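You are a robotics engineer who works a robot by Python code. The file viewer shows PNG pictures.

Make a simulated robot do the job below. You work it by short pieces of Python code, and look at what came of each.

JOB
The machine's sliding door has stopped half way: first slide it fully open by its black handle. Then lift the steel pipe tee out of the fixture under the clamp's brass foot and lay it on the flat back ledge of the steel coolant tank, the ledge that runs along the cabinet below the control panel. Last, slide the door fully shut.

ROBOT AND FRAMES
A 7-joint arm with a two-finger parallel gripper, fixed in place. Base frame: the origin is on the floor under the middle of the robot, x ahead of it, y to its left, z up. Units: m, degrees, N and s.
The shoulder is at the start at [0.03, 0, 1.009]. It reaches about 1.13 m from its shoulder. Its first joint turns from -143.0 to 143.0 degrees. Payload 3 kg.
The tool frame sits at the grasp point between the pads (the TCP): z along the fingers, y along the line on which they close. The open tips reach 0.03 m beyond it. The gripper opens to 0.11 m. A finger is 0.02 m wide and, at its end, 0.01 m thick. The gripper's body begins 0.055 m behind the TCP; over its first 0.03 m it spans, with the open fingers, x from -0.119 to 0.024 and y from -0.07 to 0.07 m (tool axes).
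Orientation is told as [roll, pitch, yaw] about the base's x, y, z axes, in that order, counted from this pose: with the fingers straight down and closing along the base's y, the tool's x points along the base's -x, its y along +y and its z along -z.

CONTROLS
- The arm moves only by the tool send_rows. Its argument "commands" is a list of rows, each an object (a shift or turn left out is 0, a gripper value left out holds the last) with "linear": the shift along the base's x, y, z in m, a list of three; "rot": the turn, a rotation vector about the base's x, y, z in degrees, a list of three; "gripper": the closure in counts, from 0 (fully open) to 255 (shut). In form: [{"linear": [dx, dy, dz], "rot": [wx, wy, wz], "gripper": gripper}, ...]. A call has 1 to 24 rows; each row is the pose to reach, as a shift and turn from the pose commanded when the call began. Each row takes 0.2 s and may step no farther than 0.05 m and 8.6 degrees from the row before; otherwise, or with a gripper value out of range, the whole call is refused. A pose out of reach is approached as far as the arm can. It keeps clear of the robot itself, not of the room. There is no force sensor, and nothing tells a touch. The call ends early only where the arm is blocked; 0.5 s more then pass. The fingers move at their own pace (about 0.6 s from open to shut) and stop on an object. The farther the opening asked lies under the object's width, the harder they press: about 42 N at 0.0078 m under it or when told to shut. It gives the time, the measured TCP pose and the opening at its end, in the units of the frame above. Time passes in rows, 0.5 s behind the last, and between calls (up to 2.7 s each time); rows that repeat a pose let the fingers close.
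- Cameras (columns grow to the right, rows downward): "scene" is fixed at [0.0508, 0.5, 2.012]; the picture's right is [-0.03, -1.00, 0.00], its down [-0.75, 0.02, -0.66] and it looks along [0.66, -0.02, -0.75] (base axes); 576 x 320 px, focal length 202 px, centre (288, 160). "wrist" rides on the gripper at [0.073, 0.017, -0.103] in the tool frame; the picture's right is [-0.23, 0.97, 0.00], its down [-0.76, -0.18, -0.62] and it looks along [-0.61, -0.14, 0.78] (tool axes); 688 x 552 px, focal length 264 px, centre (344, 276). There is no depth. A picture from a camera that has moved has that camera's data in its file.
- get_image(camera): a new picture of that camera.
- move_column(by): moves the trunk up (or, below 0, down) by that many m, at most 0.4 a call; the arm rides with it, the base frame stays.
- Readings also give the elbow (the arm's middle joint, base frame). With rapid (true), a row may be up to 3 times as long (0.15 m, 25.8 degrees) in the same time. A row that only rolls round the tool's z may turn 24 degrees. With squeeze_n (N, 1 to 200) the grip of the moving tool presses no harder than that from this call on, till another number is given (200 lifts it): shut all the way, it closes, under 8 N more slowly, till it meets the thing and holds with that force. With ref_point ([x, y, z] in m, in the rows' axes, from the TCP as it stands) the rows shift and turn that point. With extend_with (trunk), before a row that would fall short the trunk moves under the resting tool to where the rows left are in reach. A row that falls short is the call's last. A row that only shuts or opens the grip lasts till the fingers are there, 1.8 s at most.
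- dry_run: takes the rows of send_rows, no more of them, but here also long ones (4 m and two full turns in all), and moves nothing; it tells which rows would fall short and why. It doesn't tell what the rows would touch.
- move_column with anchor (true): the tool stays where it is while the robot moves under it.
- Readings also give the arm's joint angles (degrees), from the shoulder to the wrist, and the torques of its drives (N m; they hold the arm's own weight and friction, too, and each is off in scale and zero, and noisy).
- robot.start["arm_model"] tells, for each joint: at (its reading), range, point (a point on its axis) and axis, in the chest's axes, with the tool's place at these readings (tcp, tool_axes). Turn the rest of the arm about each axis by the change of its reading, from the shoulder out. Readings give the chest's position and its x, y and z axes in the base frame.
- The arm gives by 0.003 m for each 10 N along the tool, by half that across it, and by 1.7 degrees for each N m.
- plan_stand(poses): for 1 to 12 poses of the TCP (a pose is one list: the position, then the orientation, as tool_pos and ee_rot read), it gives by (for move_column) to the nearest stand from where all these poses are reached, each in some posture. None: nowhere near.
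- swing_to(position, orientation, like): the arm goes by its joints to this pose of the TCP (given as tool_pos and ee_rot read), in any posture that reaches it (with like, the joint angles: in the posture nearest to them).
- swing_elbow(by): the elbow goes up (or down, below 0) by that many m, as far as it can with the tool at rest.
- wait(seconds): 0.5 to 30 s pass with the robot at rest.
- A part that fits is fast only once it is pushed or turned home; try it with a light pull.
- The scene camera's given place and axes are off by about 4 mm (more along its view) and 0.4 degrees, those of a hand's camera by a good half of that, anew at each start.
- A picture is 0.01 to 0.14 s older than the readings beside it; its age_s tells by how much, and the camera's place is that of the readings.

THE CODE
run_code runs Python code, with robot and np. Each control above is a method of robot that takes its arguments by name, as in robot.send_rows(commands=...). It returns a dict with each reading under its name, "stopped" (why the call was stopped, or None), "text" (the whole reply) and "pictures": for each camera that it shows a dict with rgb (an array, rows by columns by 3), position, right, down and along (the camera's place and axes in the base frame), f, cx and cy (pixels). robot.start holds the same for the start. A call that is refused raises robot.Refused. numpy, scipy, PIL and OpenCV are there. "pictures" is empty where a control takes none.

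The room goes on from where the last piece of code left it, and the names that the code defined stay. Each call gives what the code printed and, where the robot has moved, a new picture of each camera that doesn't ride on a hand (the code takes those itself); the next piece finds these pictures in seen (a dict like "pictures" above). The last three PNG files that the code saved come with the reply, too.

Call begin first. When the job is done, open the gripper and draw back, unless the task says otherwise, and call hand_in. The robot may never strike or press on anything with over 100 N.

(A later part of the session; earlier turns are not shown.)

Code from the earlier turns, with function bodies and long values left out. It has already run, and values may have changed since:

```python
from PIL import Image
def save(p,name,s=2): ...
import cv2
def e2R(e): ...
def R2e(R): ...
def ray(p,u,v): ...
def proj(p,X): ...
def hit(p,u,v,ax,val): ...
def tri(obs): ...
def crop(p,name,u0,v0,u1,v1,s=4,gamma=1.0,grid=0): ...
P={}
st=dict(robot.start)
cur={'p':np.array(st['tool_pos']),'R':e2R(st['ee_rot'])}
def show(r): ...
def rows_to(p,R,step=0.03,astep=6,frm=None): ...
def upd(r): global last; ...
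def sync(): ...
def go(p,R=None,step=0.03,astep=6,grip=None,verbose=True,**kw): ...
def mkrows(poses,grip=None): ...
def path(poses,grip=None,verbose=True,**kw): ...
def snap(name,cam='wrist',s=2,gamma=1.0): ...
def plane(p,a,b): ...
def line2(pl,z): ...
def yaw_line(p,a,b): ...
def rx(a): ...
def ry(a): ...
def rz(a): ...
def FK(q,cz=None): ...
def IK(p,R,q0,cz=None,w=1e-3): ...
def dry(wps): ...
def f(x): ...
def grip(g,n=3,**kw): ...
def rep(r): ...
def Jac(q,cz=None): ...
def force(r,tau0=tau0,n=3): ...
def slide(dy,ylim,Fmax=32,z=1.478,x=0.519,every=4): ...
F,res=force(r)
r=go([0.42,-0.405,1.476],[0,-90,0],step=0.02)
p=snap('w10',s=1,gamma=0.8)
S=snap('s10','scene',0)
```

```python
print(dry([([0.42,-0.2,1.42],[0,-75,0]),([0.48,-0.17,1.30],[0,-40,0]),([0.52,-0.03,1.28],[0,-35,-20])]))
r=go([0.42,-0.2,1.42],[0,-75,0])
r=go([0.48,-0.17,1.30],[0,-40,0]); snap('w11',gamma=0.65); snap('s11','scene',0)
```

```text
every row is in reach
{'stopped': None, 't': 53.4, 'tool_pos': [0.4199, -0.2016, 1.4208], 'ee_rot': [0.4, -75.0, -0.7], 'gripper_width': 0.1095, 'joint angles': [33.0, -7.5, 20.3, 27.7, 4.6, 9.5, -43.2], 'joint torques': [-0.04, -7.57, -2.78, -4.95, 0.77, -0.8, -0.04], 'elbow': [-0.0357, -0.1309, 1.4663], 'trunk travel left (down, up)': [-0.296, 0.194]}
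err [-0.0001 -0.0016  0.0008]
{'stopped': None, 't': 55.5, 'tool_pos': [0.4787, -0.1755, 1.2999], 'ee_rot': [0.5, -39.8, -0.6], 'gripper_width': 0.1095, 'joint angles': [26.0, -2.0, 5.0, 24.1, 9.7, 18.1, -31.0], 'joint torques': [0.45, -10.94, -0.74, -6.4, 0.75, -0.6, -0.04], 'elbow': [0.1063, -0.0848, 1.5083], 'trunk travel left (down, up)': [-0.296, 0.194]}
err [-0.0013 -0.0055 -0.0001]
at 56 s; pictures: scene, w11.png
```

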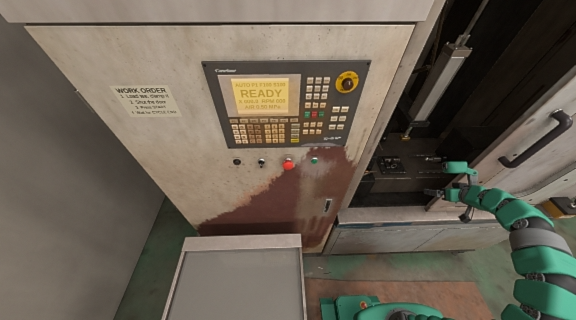

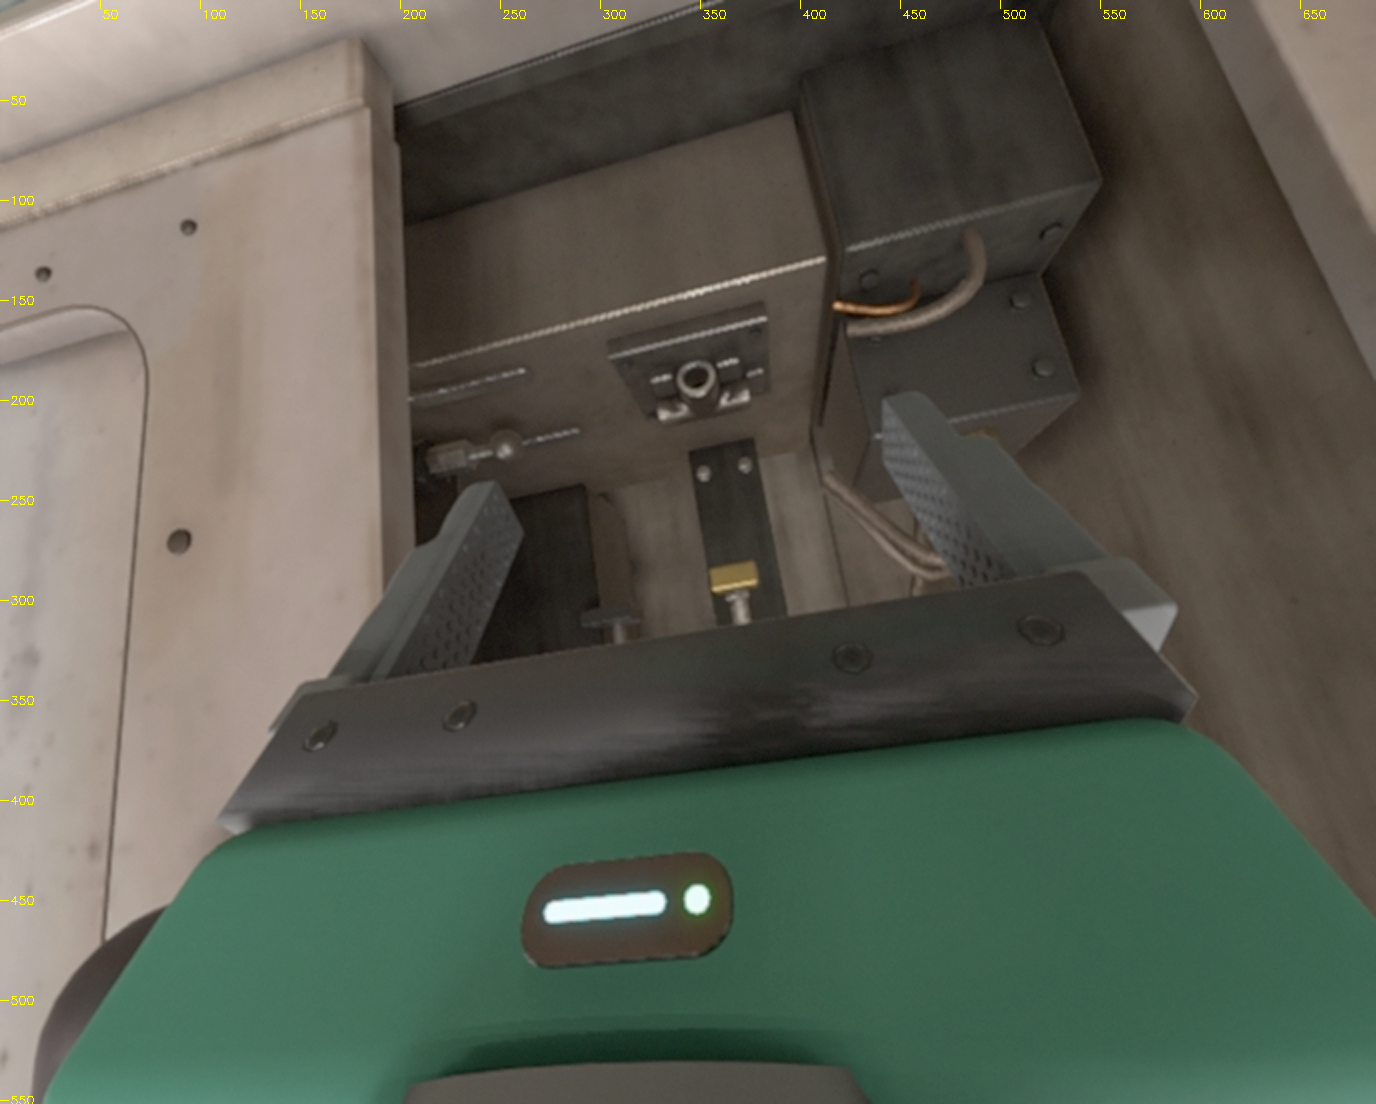

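```python
P['s0'].update(tcp=st['tool_pos'],e=st['ee_rot'],q=st['joint angles'],chest=st['chest position'])
names=['s0','s1','s2','s3','s8','s11']
def gmask(p):
    a=p['rgb'].astype(int); return ((a[...,1]-a[...,0]>22)&(a[...,1]>a[...,2]))
xs=np.arange(-0.22,0.05,0.004);ys=np.arange(-0.08,0.08,0.004);zs=np.arange(-0.26,0.0,0.004)
G=np.stack(np.meshgrid(xs,ys,zs,indexing='ij'),-1).reshape(-1,3)
cnt=np.zeros(len(G),int)
def projN(p,X):
    d=X-np.array(p['position']); a=d@np.array(p['along'])
    return np.stack([p['cx']+p['f']*(d@np.array(p['right']))/a,p['cy']+p['f']*(d@np.array(p['down']))/a],-1)
for n in names:
    p=P[n]; m=cv2.dilate(gmask(p).astype(np.uint8),np.ones((3,3),np.uint8))
    uv=projN(p,G@e2R(p['e']).T+p['tcp'])-[2,-0.7]
    u=uv[:,0].astype(int);v=uv[:,1].astype(int); ins=(u>=0)&(u<576)&(v>=0)&(v<320)
    ok=np.ones(len(G),bool); ok[ins]=m[v[ins],u[ins]]>0; cnt+=ok
V=(cnt>=len(names)).reshape(len(xs),len(ys),len(zs))
K=G[cnt>=len(names)]; K=K[K[:,0]<-0.05]; print(K.min(0),K.max(0))
for z in np.arange(-0.24,0,0.02):
    k=K[abs(K[:,2]-z)<0.01]
    if len(k): print(round(z,2),k[:,:2].min(0).round(3),k[:,:2].max(0).round(3))
ims=[]
for n in names:
    p=P[n]; c=proj(p,np.array(p['tcp'])+e2R(p['e'])@[-0.04,0,-0.1]).astype(int)
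    a=np.pad(p['rgb'],((60,60),(60,60),(0,0)))[c[1]+15:c[1]+105,c[0]+15:c[0]+105]; a=cv2.resize(a,None,fx=5,fy=5,interpolation=cv2.INTER_CUBIC)
    for X,col in (([0,0,0],(255,0,0)),([-0.119,0,-0.07],(255,255,0)),([-0.119,0,-0.15],(0,0,255)),([0.073,0.017,-0.103],(255,0,255))):
        uv=(proj(p,np.array(p['tcp'])+e2R(p['e'])@X)-c+45)*5; cv2.circle(a,tuple(int(x) for x in uv),3,col,-1)
    ims.append(a)
Image.fromarray(np.vstack([np.hstack(ims[:3]),np.hstack(ims[3:])])).save('c.png')
```

```text
[-0.128 -0.056 -0.184] [-0.068  0.076 -0.052]
-0.18 [-0.088  0.076] [-0.088  0.076]
-0.16 [-0.12   0.032] [-0.092  0.076]
-0.14 [-0.128 -0.004] [-0.076  0.076]
-0.12 [-0.128 -0.02 ] [-0.072  0.076]
-0.1 [-0.128 -0.032] [-0.068  0.076]
-0.08 [-0.124 -0.048] [-0.068  0.068]
-0.06 [-0.1   -0.056] [-0.068  0.044]
at 56 s; pictures: c.png
```

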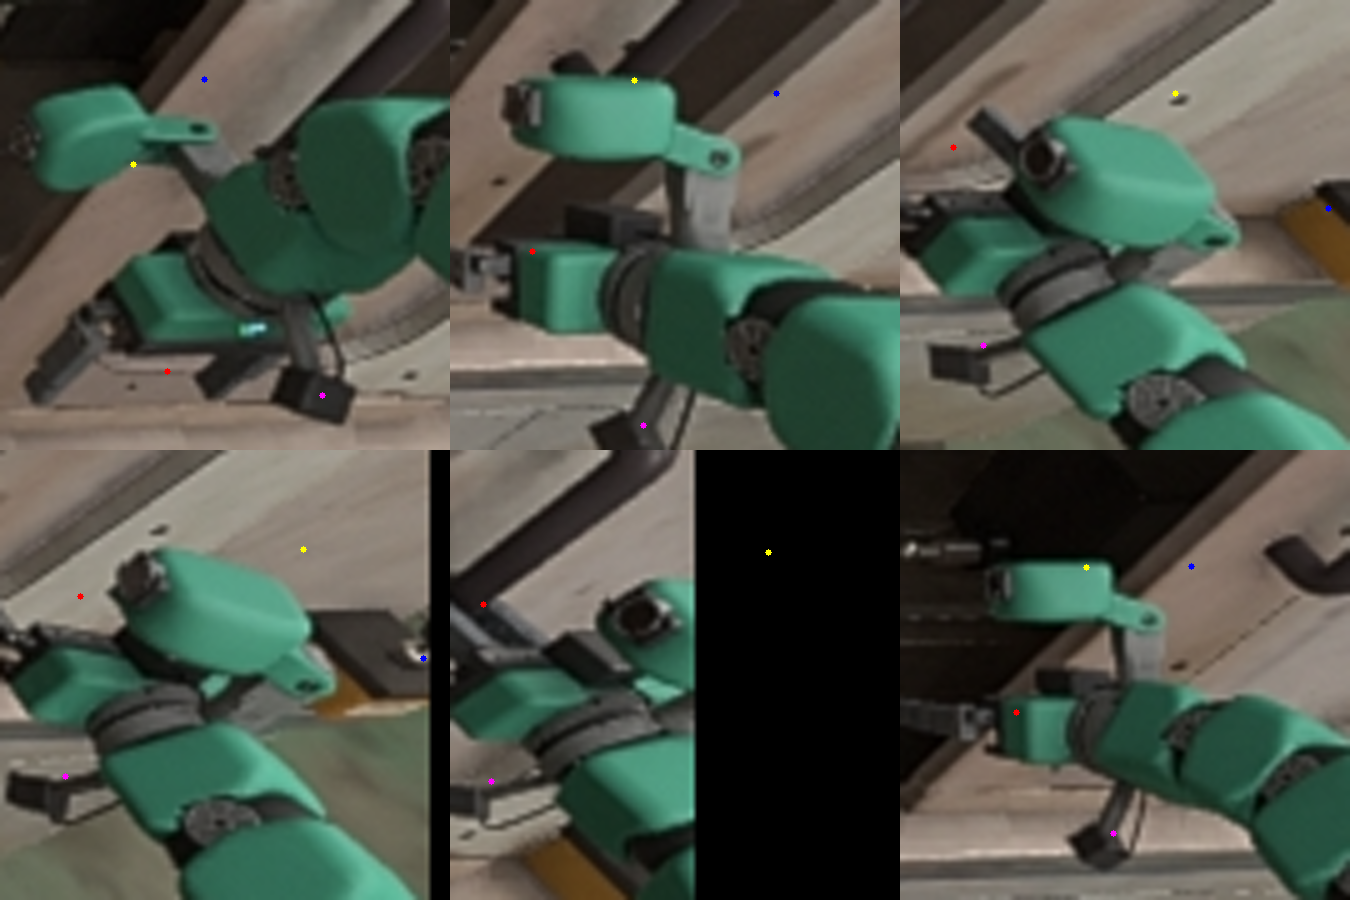

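```python
xs=np.arange(-0.22,0.05,0.004);ys=np.arange(-0.14,0.14,0.004);zs=np.arange(-0.26,0.0,0.004)
G=np.stack(np.meshgrid(xs,ys,zs,indexing='ij'),-1).reshape(-1,3)
for mode in (0,1):
    cnt=np.zeros(len(G),int)
    for n in names:
        p=P[n]; m=cv2.dilate(gmask(p).astype(np.uint8),np.ones((2,2),np.uint8))
        Rr=e2R(p['e'])@(rz(-np.radians(p['q'][6])) if mode else np.eye(3))
        uv=projN(p,G@Rr.T+p['tcp'])-[2,-0.7]
        u=uv[:,0].astype(int);v=uv[:,1].astype(int); ins=(u>=0)&(u<576)&(v>=0)&(v<320)
        ok=np.ones(len(G),bool); ok[ins]=m[v[ins],u[ins]]>0; cnt+=ok
    K=G[cnt>=len(names)]; K=K[K[:,0]<-0.05]; print(mode,len(K),K.min(0),K.max(0))
    for z in np.arange(-0.24,0,0.02):
        k=K[abs(K[:,2]-z)<0.01]
        if len(k): print(round(z,2),k[:,:2].min(0).round(3),k[:,:2].max(0).round(3))
# landmark: hinge bolt of pod and the round connector
cs={n:proj(P[n],np.array(P[n]['tcp'])+e2R(P[n]['e'])@[-0.04,0,-0.1]).astype(int) for n in names}
off={n:(450*(i%3),450*(i//3)) for i,n in enumerate(names)}
def lm(d,mode):
    obs=[]
    for n,(x,y) in d.items():
        p=P[n];uv=(np.array([x,y])-off[n])/5-45+cs[n]+[2,-0.7]
        Rr=e2R(p['e'])@(rz(-np.radians(p['q'][6])) if mode else np.eye(3))
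        pp={'position':Rr.T@(p['position']-np.array(p['tcp'])),'right':Rr.T@p['right'],'down':Rr.T@p['down'],'along':Rr.T@p['along'],'f':p['f'],'cx':p['cx'],'cy':p['cy']}
        obs.append((pp,*uv))
    return tri(obs)
for mode in (0,1):
    print(mode,lm({'s0':(198,128),'s1':(720,158),'s2':(1217,238),'s3':(313,686),'s11':(1148,620)},mode))
    print(mode,lm({'s0':(22,143),'s1':(517,103),'s2':(1042,158),'s3':(140,578),'s8':(640,612),'s11':(995,582)},mode))
```

```text
0 2895 [-0.124 -0.052 -0.176] [-0.068  0.104 -0.056]
-0.18 [-0.096  0.08 ] [-0.092  0.092]
-0.16 [-0.116  0.044] [-0.092  0.104]
-0.14 [-0.124 -0.004] [-0.076  0.104]
-0.12 [-0.124 -0.02 ] [-0.072  0.092]
-0.1 [-0.124 -0.032] [-0.068  0.076]
-0.08 [-0.12  -0.048] [-0.068  0.064]
-0.06 [-0.076 -0.052] [-0.068 -0.04 ]
1 410 [-0.092 -0.124 -0.14 ] [-0.056  0.1   -0.004]
-0.14 [-0.088  0.084] [-0.08  0.1 ]
-0.12 [-0.088  0.044] [-0.08   0.096]
-0.1 [-0.092  0.036] [-0.076  0.084]
-0.08 [-0.088 -0.068] [-0.064  0.068]
-0.06 [-0.072 -0.08 ] [-0.064 -0.048]
-0.04 [-0.064 -0.108] [-0.06  -0.096]
-0.02 [-0.068 -0.116] [-0.056 -0.092]
0 (array([-0.08587095,  0.01431684, -0.14190435]), [array([-0.8,  0.6]), array([-0.1,  0.4]), array([1.1, 0.9]), array([-0.1, -0.7]), array([ 0.6, -0.3])])
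0 (array([-0.11118358,  0.09248211, -0.10488942]), [array([-0.7,  0.4]), array([-0.3,  0.8]), array([0.5, 0.3]), array([-0. , -0.7]), array([2.3, 0.1]), array([-0.1,  0.3])])
1 (array([-0.07382168,  0.03286836, -0.13765768]), [array([-4.7,  4.3]), array([-7.7,  4.4]), array([5.9, 0.6]), array([6.5, 1. ]), array([6.3, 1.2])])
1 (array([-0.06377705,  0.09534594, -0.08547287]), [array([ 2.5, 14.6]), array([-6.2, 15.3]), array([ 6.6, -3.1]), array([ 9.7, -0.8]), array([29.1, -6.6]), array([7.3, 2.1])])
at 56 s; pictures: none, as the robot has not moved
```

```python
print('spindle tip',tri([(S,426.7,159),(P['w11'],252.5,222.5)]))
print('foot',tri([(P['w11'],367,289),(P['w1'],297,234.5)]))
print('ring',tri([(P['w11'],348,189),(P['w1'],277,153)]))
print('pipe tip',tri([(P['w11'],417.5,152.5),(P['w1'],324.5,123.5)]),tri([(P['w11'],423,165),(P['w1'],328,134)]),tri([(P['w11'],413,237),(P['w1'],329,193)]))
print('box corner',tri([(P['w11'],423.5,125),(P['w1'],322,101)]),tri([(P['w11'],437,219),(P['w1'],342,177)]))
print(dry([([0.60,-0.10,1.25],[0,-45,-15]),([0.68,-0.18,1.17],[0,-50,0]),([0.75,-0.185,1.10],[0,-60,0]),([0.84,-0.185,1.05],[0,-60,0])]))
r=go([0.60,-0.08,1.25],[0,-45,-15]); snap('w12',gamma=0.65); snap('s12','scene',0)
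```

```text
spindle tip (array([ 0.87399284, -0.41684383,  1.05036958]), [array([ 1. , -0.4]), array([ 1.6, -2. ])])
foot (array([ 0.87118652, -0.19107272,  1.25066533]), [array([ 0.1, -0.3]), array([-0.1,  0.2])])
ring (array([ 0.80827545, -0.19017711,  1.06713997]), [array([-0.1,  0.3]), array([ 0. , -0.3])])
pipe tip (array([ 0.76386481, -0.06275176,  1.05890553]), [array([-0.1,  1.2]), array([-0., -1.])]) (array([ 0.76395665, -0.05913742,  1.08392751]), [array([-0.2,  1.4]), array([ 0. , -1.1])]) (array([ 0.84041496, -0.08885263,  1.1763602 ]), [array([-0.2,  0.8]), array([ 0.1, -0.7])])
box corner (array([ 0.719344  , -0.05505115,  1.04579001]), [array([-0.1,  1.2]), array([-0.1, -1. ])]) (array([ 0.80114431, -0.04894071,  1.16586042]), [array([-0.2,  0.7]), array([ 0.1, -0.6])])
every row is in reach
{'stopped': None, 't': 57.2, 'tool_pos': [0.5992, -0.0827, 1.2482], 'ee_rot': [0.2, -44.8, -15.2], 'gripper_width': 0.1095, 'joint angles': [15.8, 0.9, -9.7, 24.4, 23.9, 11.8, -5.6], 'joint torques': [-0.09, -12.84, 1.67, -7.6, 0.3, -0.11, 0.02], 'elbow': [0.2189, 0.0311, 1.477], 'trunk travel left (down, up)': [-0.296, 0.194]}
err [-0.0008 -0.0027 -0.0018]
at 57 s; pictures: scene, w12.png
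```

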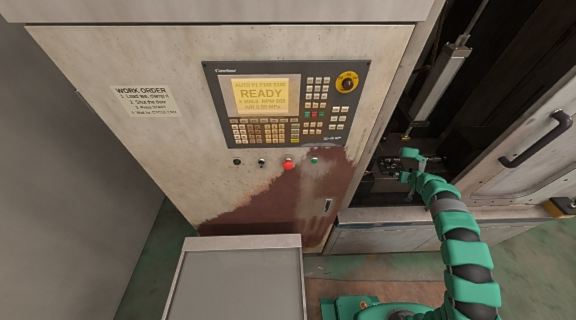

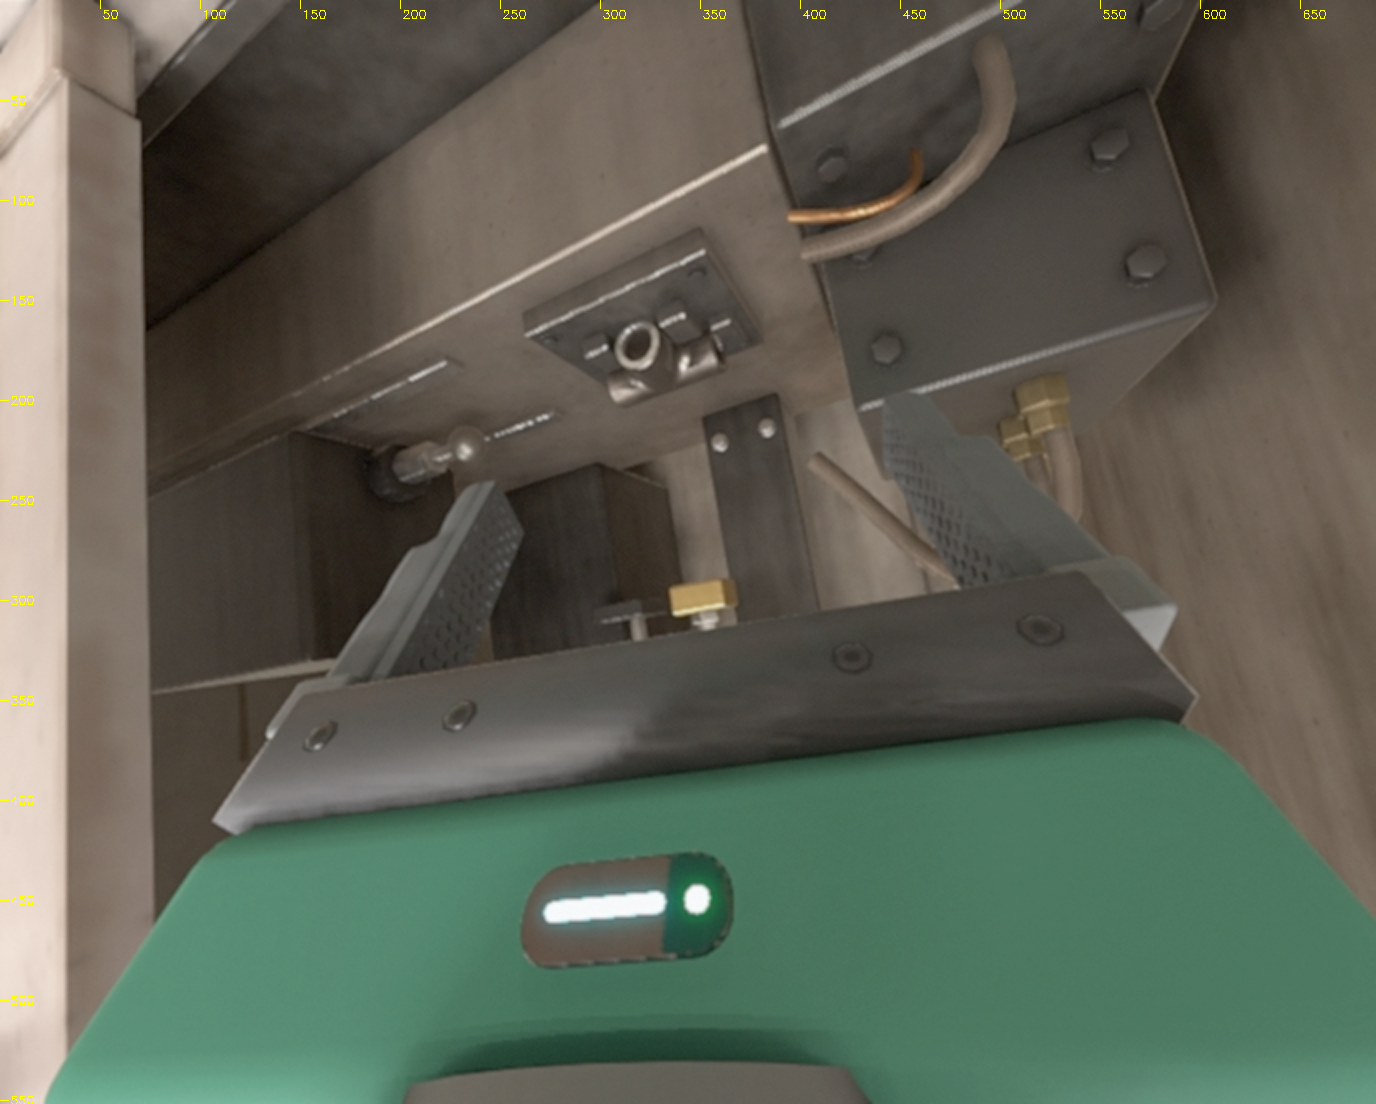

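```python
r=go([0.69,-0.20,1.18],[0,-50,0],step=0.02); p=snap('w13',gamma=0.65); snap('s13','scene',0)
c=proj(p,[0.84,-0.19,1.06]).astype(int); crop(p,'c.png',c[0]-100,max(0,c[1]-80),c[0]+100,c[1]+70,6,0.6,10)
```

```text
{'stopped': None, 't': 59.5, 'tool_pos': [0.6889, -0.2037, 1.1771], 'ee_rot': [0.1, -49.6, 0.0], 'gripper_width': 0.1095, 'joint angles': [13.9, 7.5, 9.5, 21.5, 9.4, 8.5, -35.6], 'joint torques': [0.84, -17.45, -2.72, -6.13, 0.61, -0.38, 0.04], 'elbow': [0.292, -0.1537, 1.417], 'trunk travel left (down, up)': [-0.296, 0.194]}
err [-0.0011 -0.0037 -0.0029]
at 59 s; pictures: scene, w13.png, c.png
```

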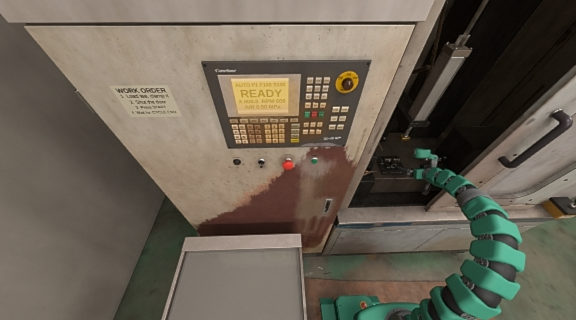

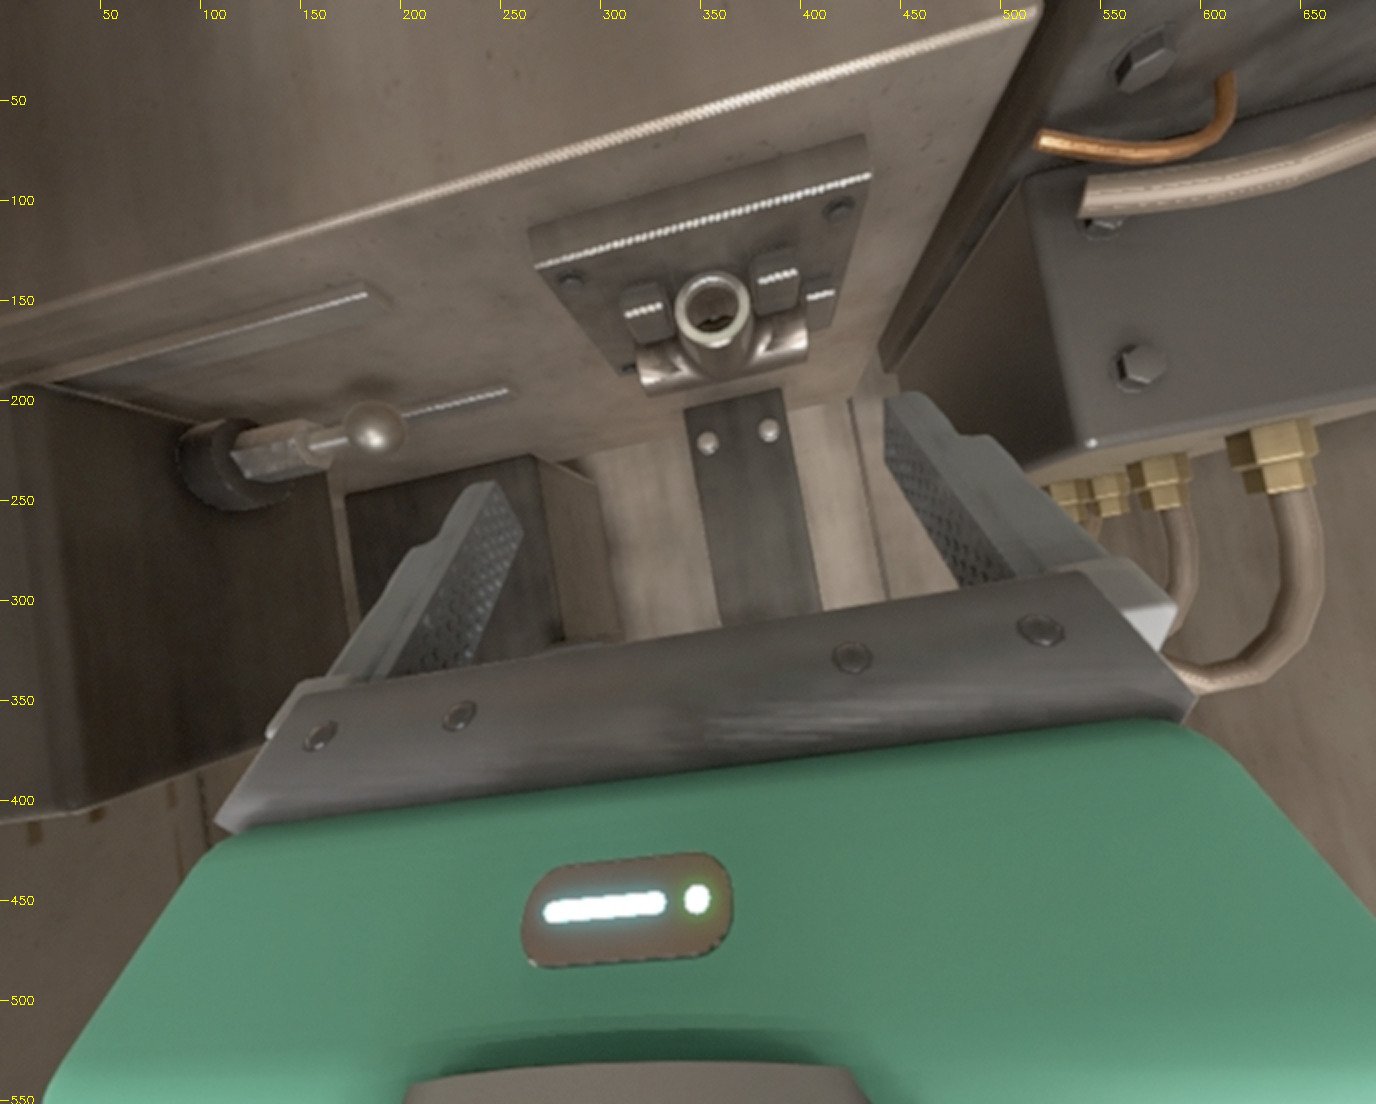

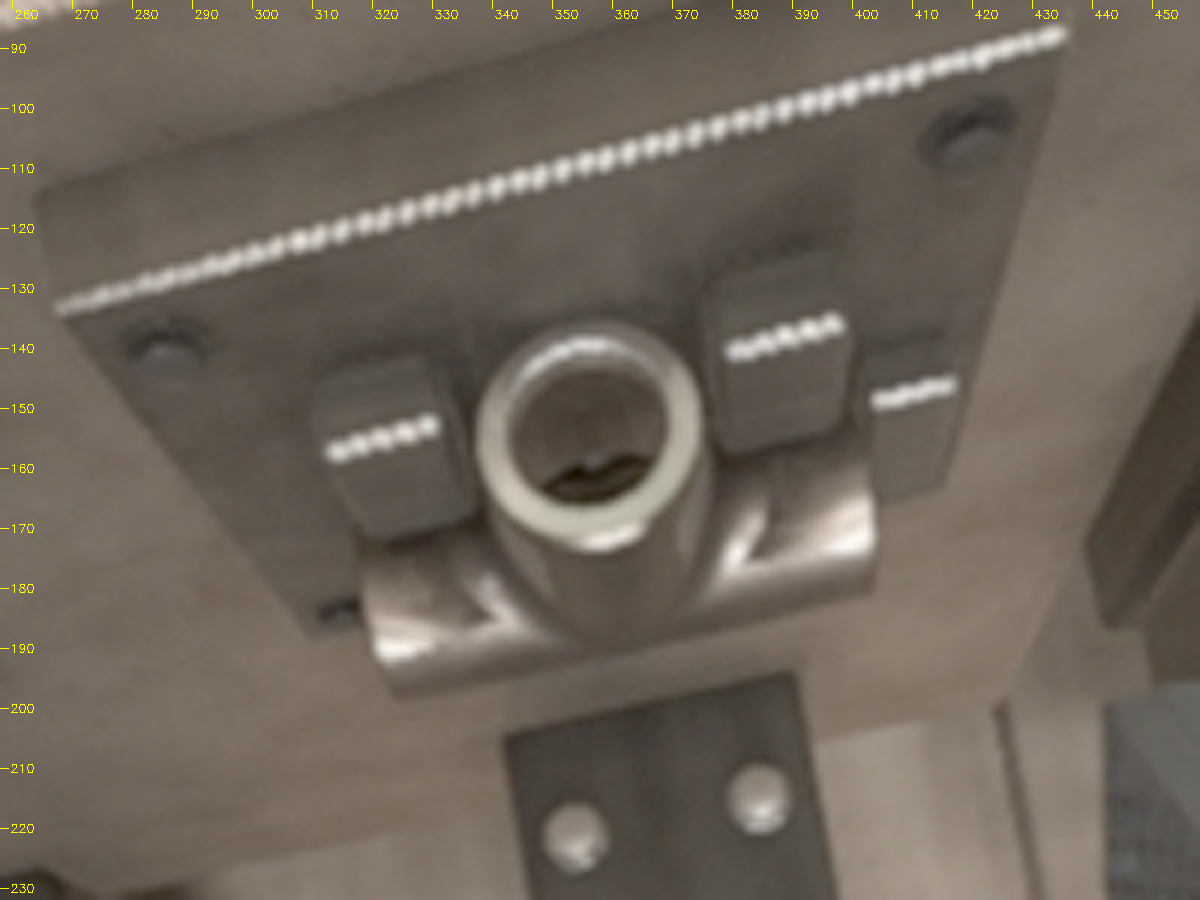

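```python
A,B,C=P['w11'],P['w12'],P['w13']
def T(n,*o):
    X,res=tri(o); print(n,X.round(4),[list(x) for x in res] if max(np.abs(res).ravel())>1.2 else ''); return X
T('ring',(A,348,189),(B,318.5,172),(C,356.2,154.5))
T('plate FL top',(A,383.5,159),(B,352,125),(C,435.5,87.5))
T('plate FR top',(A,305,179.5),(B,263,167),(C,267,133.5))
T('plate FL bot',(A,382,151),(B,349,113.5),(C,431.5,67))
T('blockL front top',(A,364,181),(B,336.5,159.5),(C,389,138.3))
T('blockR front top',(A,330.5,190),(B,298.5,175.5),(C,321.7,155))
T('stop front top',(A,377.5,186),(B,360.5,162.7),(C,410.3,147.3))
T('copper tip',(A,417.5,152.5),(B,394.5,108.5),(C,518,69))
T('hose tip',(A,423,165),(B,401,125.5),(C,541,99))
T('upper hose tip',(A,413,237),(B,406,229),(P['w1'],329,193))
T('ball',(A,252.5,222.5),(B,232.5,222.5),(C,187.5,215))
T('table corner',(A,412,129.5),(B,382.5,73.5),(C,520,3))
T('foot',(A,367,289),(B,351.5,299))
T('box corner',(A,437,219),(B,430,205),(C,545,222))
T('bolt back L',(A,372.5,232.5),(B,384,213.7),(C,384.5,215))
crop(B,'c.png',250,100,400,230,8,0.6,10)
```

```text
ring [ 0.8148 -0.1908  1.0633] 
plate FL top [ 0.7819 -0.1179  1.0414] [[np.float64(-0.6), np.float64(0.4)], [np.float64(0.3), np.float64(0.0)], [np.float64(0.9), np.float64(-1.3)]]
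plate FR top [ 0.7815 -0.2638  1.0427] 
plate FL bot [ 0.7799 -0.1182  1.0261] [[np.float64(-0.9), np.float64(0.3)], [np.float64(0.5), np.float64(-0.1)], [np.float64(1.3), np.float64(-0.7)]]
blockL front top [ 0.8116 -0.1581  1.0574] 
blockR front top [ 0.8128 -0.224   1.0573] 
stop front top [ 0.8473 -0.1339  1.054 ] 
copper tip [ 0.7728 -0.0617  1.0513] 
hose tip [ 0.7621 -0.0586  1.0828] 
upper hose tip [ 0.8446 -0.0882  1.1747] 
ball [ 0.8583 -0.4119  1.0649] [[np.float64(0.6), np.float64(0.8)], [np.float64(0.1), np.float64(-0.8)], [np.float64(-1.5), np.float64(-0.2)]]
table corner [ 0.7522 -0.0652  1.0212] 
foot [ 0.8583 -0.1903  1.2542] 
box corner [ 0.804  -0.048   1.1638] 
bolt back L [ 1.072  -0.1621  1.0641]
at 59 s; pictures: c.png
```

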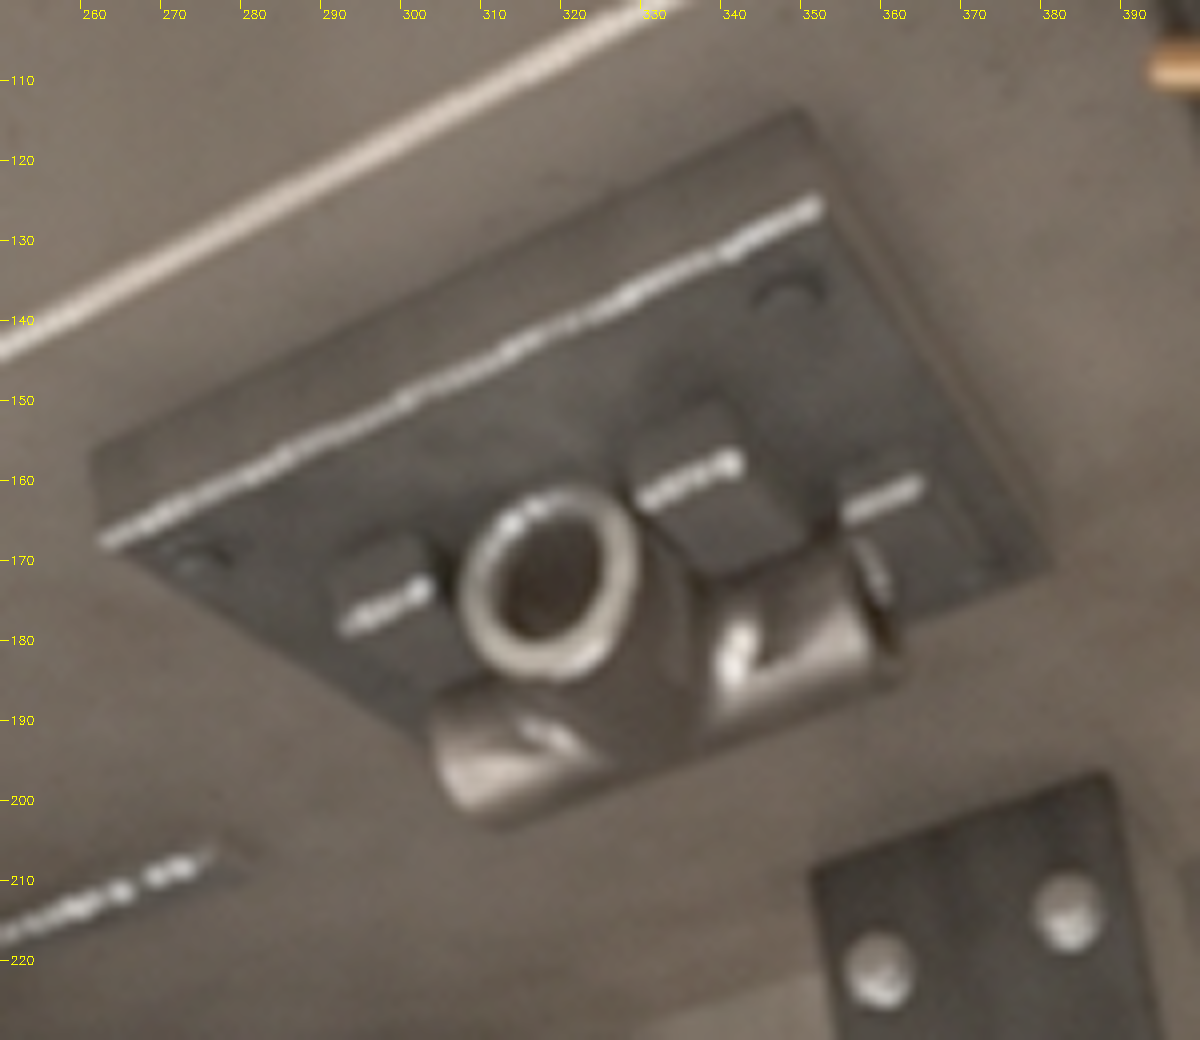

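```python
W=P['w0'];S=P['s10']
T('ledge back right',(S,301,234),(W,596,103))
T('ledge front right',(S,301.8,247.2),(W,609,56))
for uv in [(185,237.3),(183,251),(301,234),(301.8,247.2),(186,252),(299,249)]: print(uv,hit(S,*uv,2,0.85).round(3))
T('cab handle',(S,328.5,205),(W,530,198))
crop(S,'c.png',150,200,350,320,6,0.8,10)
crop(W,'d.png',420,0,688,160,5,0.8,10)
a=[]
for n,c in (('w11',(367,289)),('w12',(351,299))):
    crop(P[n],'e.png',c[0]-30,c[1]-25,c[0]+30,c[1]+25,10,0.7,10); a.append(np.array(Image.open('e.png')))
Image.fromarray(np.hstack(a)).save('e.png')
```

```text
ledge back right [0.4466 0.4201 0.9728] 
ledge front right [0.3813 0.4207 0.9696] 
(185, 237.3) [0.495 1.077 0.85 ]
(183, 251) [0.42  1.065 0.85 ]
(301, 234) [0.493 0.411 0.85 ]
(301.8, 247.2) [0.419 0.412 0.85 ]
(186, 252) [0.414 1.047 0.85 ]
(299, 249) [0.41  0.428 0.85 ]
cab handle [0.5496 0.276  1.079 ]
at 59 s; pictures: c.png, d.png, e.png
```

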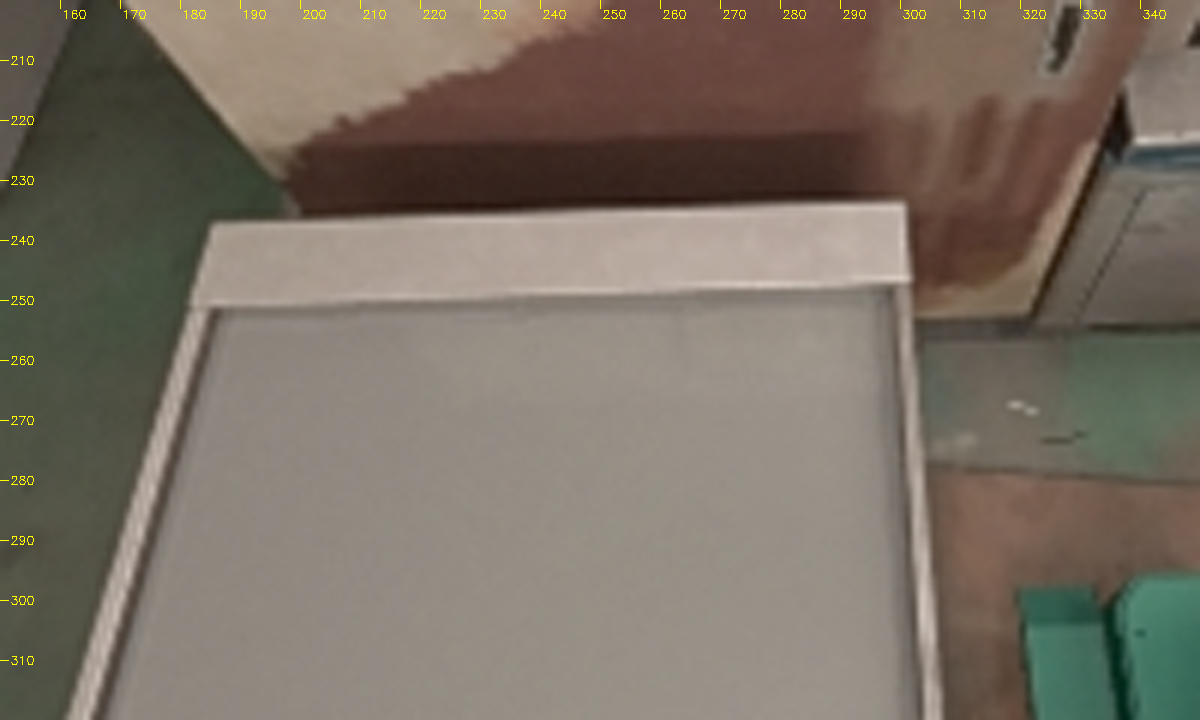

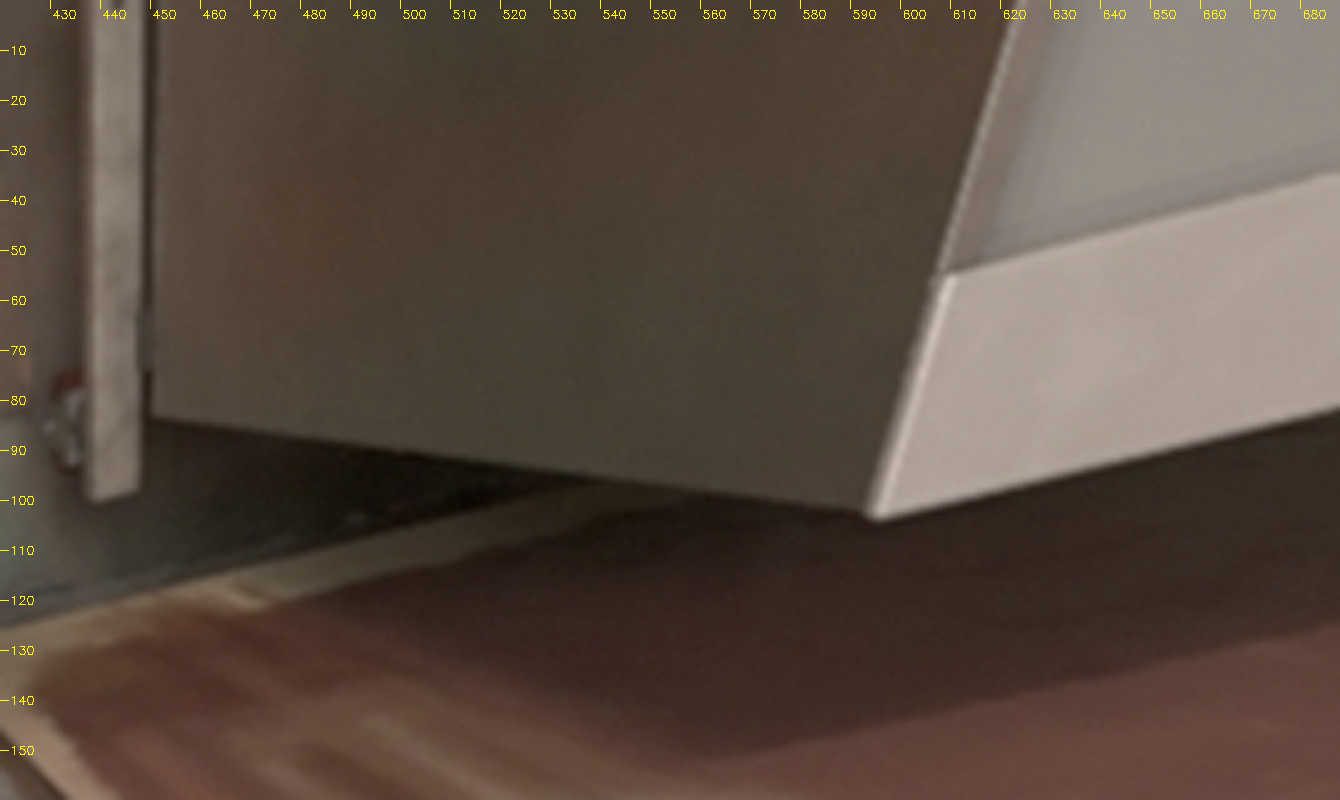

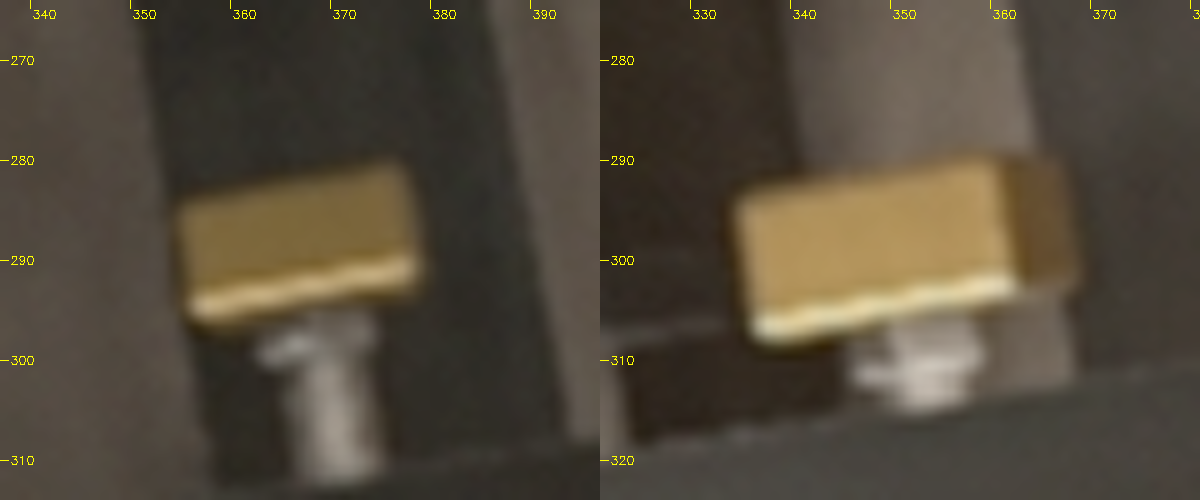

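```python
T('foot FRB',(A,354.7,284.2),(B,334.5,293.2));T('foot FLB',(A,377.3,280.2),(B,360.5,289.8))
# tee model overlay
def tee_pts(c,r=0.017,L=0.044,Lb=0.044):
    t=np.linspace(0,2*np.pi,40); out=[]
    for s_ in(-1,1): out.append(np.stack([c[0]+r*np.cos(t),np.full(40,c[1]+s_*L),c[2]+r*np.sin(t)],1))
    out.append(np.stack([np.full(40,c[0]-Lb),c[1]+r*np.cos(t),c[2]+r*np.sin(t)],1)); return out
def overlay(p,curves,c,hw=70,hh=55,s=5,gamma=0.6):
    cc=proj(p,c).astype(int);u0,v0=max(0,cc[0]-hw),max(0,cc[1]-hh)
    a=(p['rgb'][v0:v0+2*hh,u0:u0+2*hw]/255.)**gamma*255; a=cv2.resize(a.astype(np.uint8),None,fx=s,fy=s,interpolation=cv2.INTER_CUBIC)
    for cu in curves:
        uv=(projN(p,np.array(cu))-[u0,v0])*s; cv2.polylines(a,[uv.round().astype(np.int32)],False,(255,0,0),1)
    return a
c=[0.859,-0.1908,1.0625]
Image.fromarray(np.hstack([overlay(p,tee_pts(c),c) for p in (B,C)])).save('c.png')
for pose in ([0.849,-0.191,1.078,0,-70,0],[0.417,0.52,1.006,0,-60,0],[0.417,0.6,1.006,0,-60,0],[0.417,0.52,1.006,0,-70,0],[0.414,0.52,1.006,0,-60,90]):
    print(pose,robot.plan_stand(poses=[pose])['text'])
for cz in (1.19,1.1,1.0,0.9,0.8):
    q,a,b=IK([0.849,-0.191,1.078],[0,-70,0],np.array([13,10,0,15,0,0,-10.]),cz); print('pick',cz,q.round(0),round(a,3),round(b,1))
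    for y in (0.52,0.6):
        q,a,b=IK([0.417,y,1.006],[0,-60,0],np.array([-70,5,0,25,-60,20,60.]),cz); pts=FK(q,cz)[0]; print('  place',y,q.round(0),round(a,3),round(b,1),pts[[9,11,12,13]].round(2).tolist())
```

```text
foot FRB [ 0.8459 -0.2111  1.2421] 
foot FLB [ 0.8427 -0.1675  1.2439] 
[0.849, -0.191, 1.078, 0, -70, 0] by: 0.0
[0.417, 0.52, 1.006, 0, -60, 0] by: 0.0
[0.417, 0.6, 1.006, 0, -60, 0] by: 0.0
[0.417, 0.52, 1.006, 0, -70, 0] by: 0.0
[0.414, 0.52, 1.006, 0, -60, 90] by: 0.0
pick 1.19 [ 20.  22.  -1.  20. -29. -13.  18.] 0.0 0.0
  place 0.52 [-64.  21. -12.  23. -76.  17. 151.] 0.0 0.0 [[0.14, 0.44, 1.34], [0.16, 0.49, 1.21], [0.2, 0.51, 1.15], [0.25, 0.52, 1.1]]
  place 0.6 [-70.  24.  -5.  18. -75.  19. 136.] 0.0 0.0 [[0.15, 0.47, 1.31], [0.17, 0.55, 1.21], [0.2, 0.58, 1.15], [0.25, 0.6, 1.1]]
pick 1.1 [ 18.  19.   1.  20. -37. -10.  25.] 0.0 0.0
  place 0.52 [-65.  17. -11.  24. -70.  17. 141.] 0.0 0.0 [[0.12, 0.42, 1.32], [0.16, 0.48, 1.21], [0.2, 0.51, 1.15], [0.25, 0.52, 1.1]]
  place 0.6 [-70.  20.  -5.  19. -70.  20. 127.] 0.0 0.0 [[0.14, 0.45, 1.3], [0.16, 0.54, 1.2], [0.2, 0.58, 1.15], [0.25, 0.6, 1.1]]
pick 1.0 [ 18.  16.   1.  19. -54.  -7.  44.] 0.0 0.0
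  place 0.52 [-67.  13.  -9.  24. -65.  17. 127.] 0.0 0.0 [[0.12, 0.38, 1.3], [0.16, 0.47, 1.2], [0.19, 0.5, 1.15], [0.25, 0.52, 1.1]]
  place 0.6 [-72.  17.  -4.  18. -65.  21. 116.] 0.0 0.0 [[0.13, 0.43, 1.27], [0.16, 0.53, 1.19], [0.2, 0.58, 1.15], [0.25, 0.6, 1.1]]
pick 0.9 [-12.  14.  23.  13.  23.   5. -61.] 0.0 0.0
  place 0.52 [-69.  11.  -6.  22. -61.  19. 111.] 0.0 0.0 [[0.11, 0.35, 1.26], [0.15, 0.46, 1.19], [0.19, 0.5, 1.14], [0.25, 0.52, 1.1]]
  place 0.6 [-73.  15.  -3.  17. -61.  22. 103.] 0.0 0.0 [[0.12, 0.4, 1.23], [0.15, 0.52, 1.18], [0.19, 0.57, 1.14], [0.25, 0.6, 1.1]]
pick 0.8 [  4.  14.  10.  12.  25.   9. -43.] 0.0 0.0
  place 0.52 [-71.   9.  -3.  20. -58.  22.  96.] 0.0 0.0 [[0.11, 0.32, 1.21], [0.15, 0.44, 1.17], [0.19, 0.49, 1.14], [0.25, 0.52, 1.1]]
  place 0.6 [-75.  14.  -1.  13. -58.  25.  88.] 0.0 0.0 [[0.12, 0.38, 1.17], [0.15, 0.51, 1.16], [0.19, 0.57, 1.14], [0.25, 0.6, 1.1]]
at 59 s; pictures: scene, c.png
```

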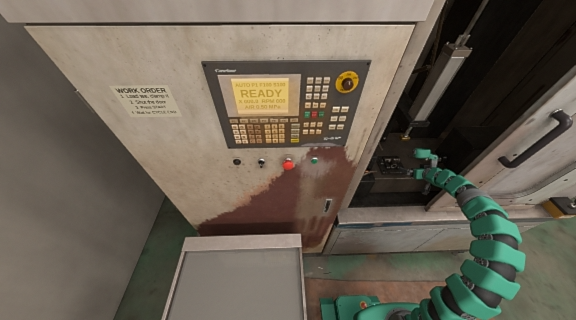

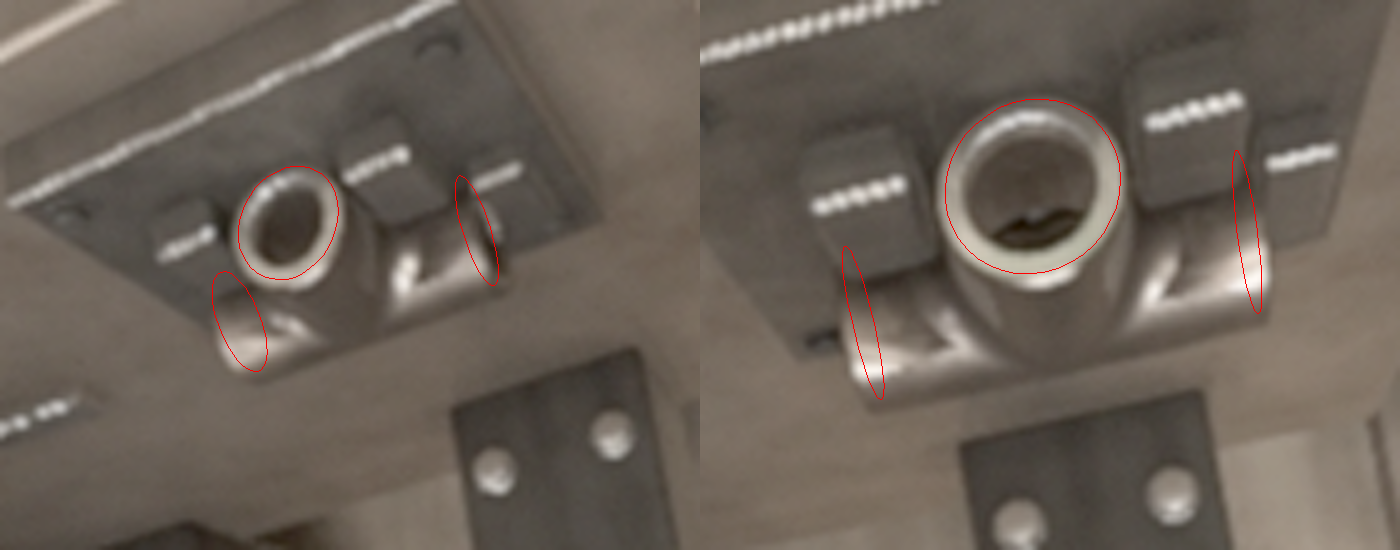

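```python
def boxpts(lo_,hi_,n=7):
    return np.stack(np.meshgrid(*[np.linspace(a,b,n) for a,b in zip(lo_,hi_)],indexing='ij'),-1).reshape(-1,3)
HAND={'pod':boxpts([-0.122,-0.06,-0.16],[-0.065,0.11,-0.058],9),'body':boxpts([-0.06,-0.07,-0.135],[0.024,0.07,-0.055]),'cam':boxpts([0.053,-0.003,-0.128],[0.095,0.037,-0.088]),
      'fing':np.vstack([boxpts([-0.01,0.055,-0.055],[0.01,0.068,0.03]),boxpts([-0.01,-0.068,-0.055],[0.01,-0.055,0.03])])}
OBS={'foot':([0.843,-0.212,1.242],[0.878,-0.167,1.265]),'rod':([0.848,-0.2,1.26],[0.87,-0.18,1.36]),'cyl':([0.805,-0.245,1.35],[1.07,-0.135,2.0]),'table':([0.752,-0.9,0.8],[1.1,-0.06,1.024]),
 'plate':([0.78,-0.264,1.02],[0.93,-0.118,1.043]),'blocks':([0.811,-0.235,1.04],[0.84,-0.147,1.058]),'stop':([0.846,-0.143,1.04],[0.877,-0.125,1.055]),'lbox1':([0.72,-0.056,0.8],[1.0,0.12,1.047]),'lbox2':([0.80,-0.05,1.0],[1.0,0.12,1.166]),
 'hose1':([0.755,-0.065,1.04],[0.78,0.05,1.10]),'hose2':([0.83,-0.093,1.168],[0.9,0.05,1.27]),'door':([0.565,-1.0,0.9],[0.62,-0.333,2.2]),'handle':([0.505,-0.423,1.385],[0.57,-0.393,1.64]),'sill':([0.515,-1.1,0],[0.63,0.19,0.93]),
 'cab':([0.55,0.114,0],[0.62,1.2,2.2]),'btn':([0.51,0.3,1.2],[0.55,0.8,1.8]),'tank':([-0.3,0.42,0],[0.38,1.0,0.965]),'ledge':([0.38,0.42,0],[0.447,1.0,0.972])}
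def bd(X,b):
    d=np.maximum(np.maximum(np.array(b[0])-X,X-np.array(b[1])),0); return np.linalg.norm(d,axis=-1)
def clear(p,R,q=None,cz=None,thr=0.03):
    R=e2R(R) if np.shape(R)==(3,) else R; out=[]
    parts={k:v@R.T+p for k,v in HAND.items()}
    for k,X in parts.items():
        for n,b in OBS.items():
            d=bd(X,b).min()
            if d<thr: out.append((k,n,round(float(d),3)))
    if q is not None:
        pts=FK(q,cz)[0]; X=np.vstack([np.linspace(pts[i],pts[i+1],4) for i in range(1,14)])
        for n,b in OBS.items():
            d=bd(X,b).min()-0.055
            if d<thr+0.02: out.append(('arm',n,round(float(d),3)))
    return out
def goc(p,R=None,n=2,tol=0.001,**kw):
    # go, then take out the standing error
    p=np.array(p,float); r=go(p+bias,R,verbose=False,**kw)
    for i in range(n):
        e=np.array(r['tool_pos'])-p
        if r['stopped'] or np.abs(e).max()<=tol or np.abs(e).max()>0.012: break
        bias[:]-=e*0.9; bias[:]=np.clip(bias,-0.01,0.01); r=go(p+bias,None,verbose=False)
    print('at',r['tool_pos'],r['ee_rot'],'bias',(bias*1000).round(1),'q',r['joint angles'],'tau',r['joint torques'],'w',r['gripper_width'])
    print('  clear',clear(np.array(r['tool_pos']),r['ee_rot'],r['joint angles']))
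    return r
bias=np.zeros(3)
for pp in ([0.78,-0.191,1.11],[0.82,-0.191,1.095],[0.85,-0.191,1.081],[0.848,-0.191,1.103]): print(pp,clear(np.array(pp),[0,-68,0]))
print(dry([([0.77,-0.191,1.115],[0,-68,0]),([0.85,-0.191,1.081],[0,-68,0])]))
r=goc([0.77,-0.191,1.115],[0,-68,0],step=0.015,astep=4); p=snap('w14',gamma=0.65); snap('s14','scene',0)
```

```text
[0.78, -0.191, 1.11] []
[0.82, -0.191, 1.095] [('pod', 'hose2', 0.018), ('fing', 'blocks', 0.02), ('fing', 'stop', 0.02)]
[0.85, -0.191, 1.081] [('pod', 'foot', 0.025), ('pod', 'hose2', 0.0), ('body', 'blocks', 0.03), ('cam', 'table', 0.019), ('fing', 'plate', 0.017), ('fing', 'blocks', 0.019), ('fing', 'stop', 0.005)]
[0.848, -0.191, 1.103] [('pod', 'foot', 0.005), ('pod', 'rod', 0.024), ('pod', 'hose2', 0.0), ('body', 'hose2', 0.03), ('fing', 'stop', 0.027)]
every row is in reach
at [0.7703, -0.1906, 1.1143] [0.5, -67.9, -0.8] bias [2.2 4.5 0.7] q [-10.0, 9.2, 31.2, 20.0, -2.3, -0.2, -55.6] tau [1.04, -18.04, -8.83, -3.88, 0.12, -0.63, 0.04] w 0.1095
  clear []
at 62 s; pictures: scene, w14.png
```

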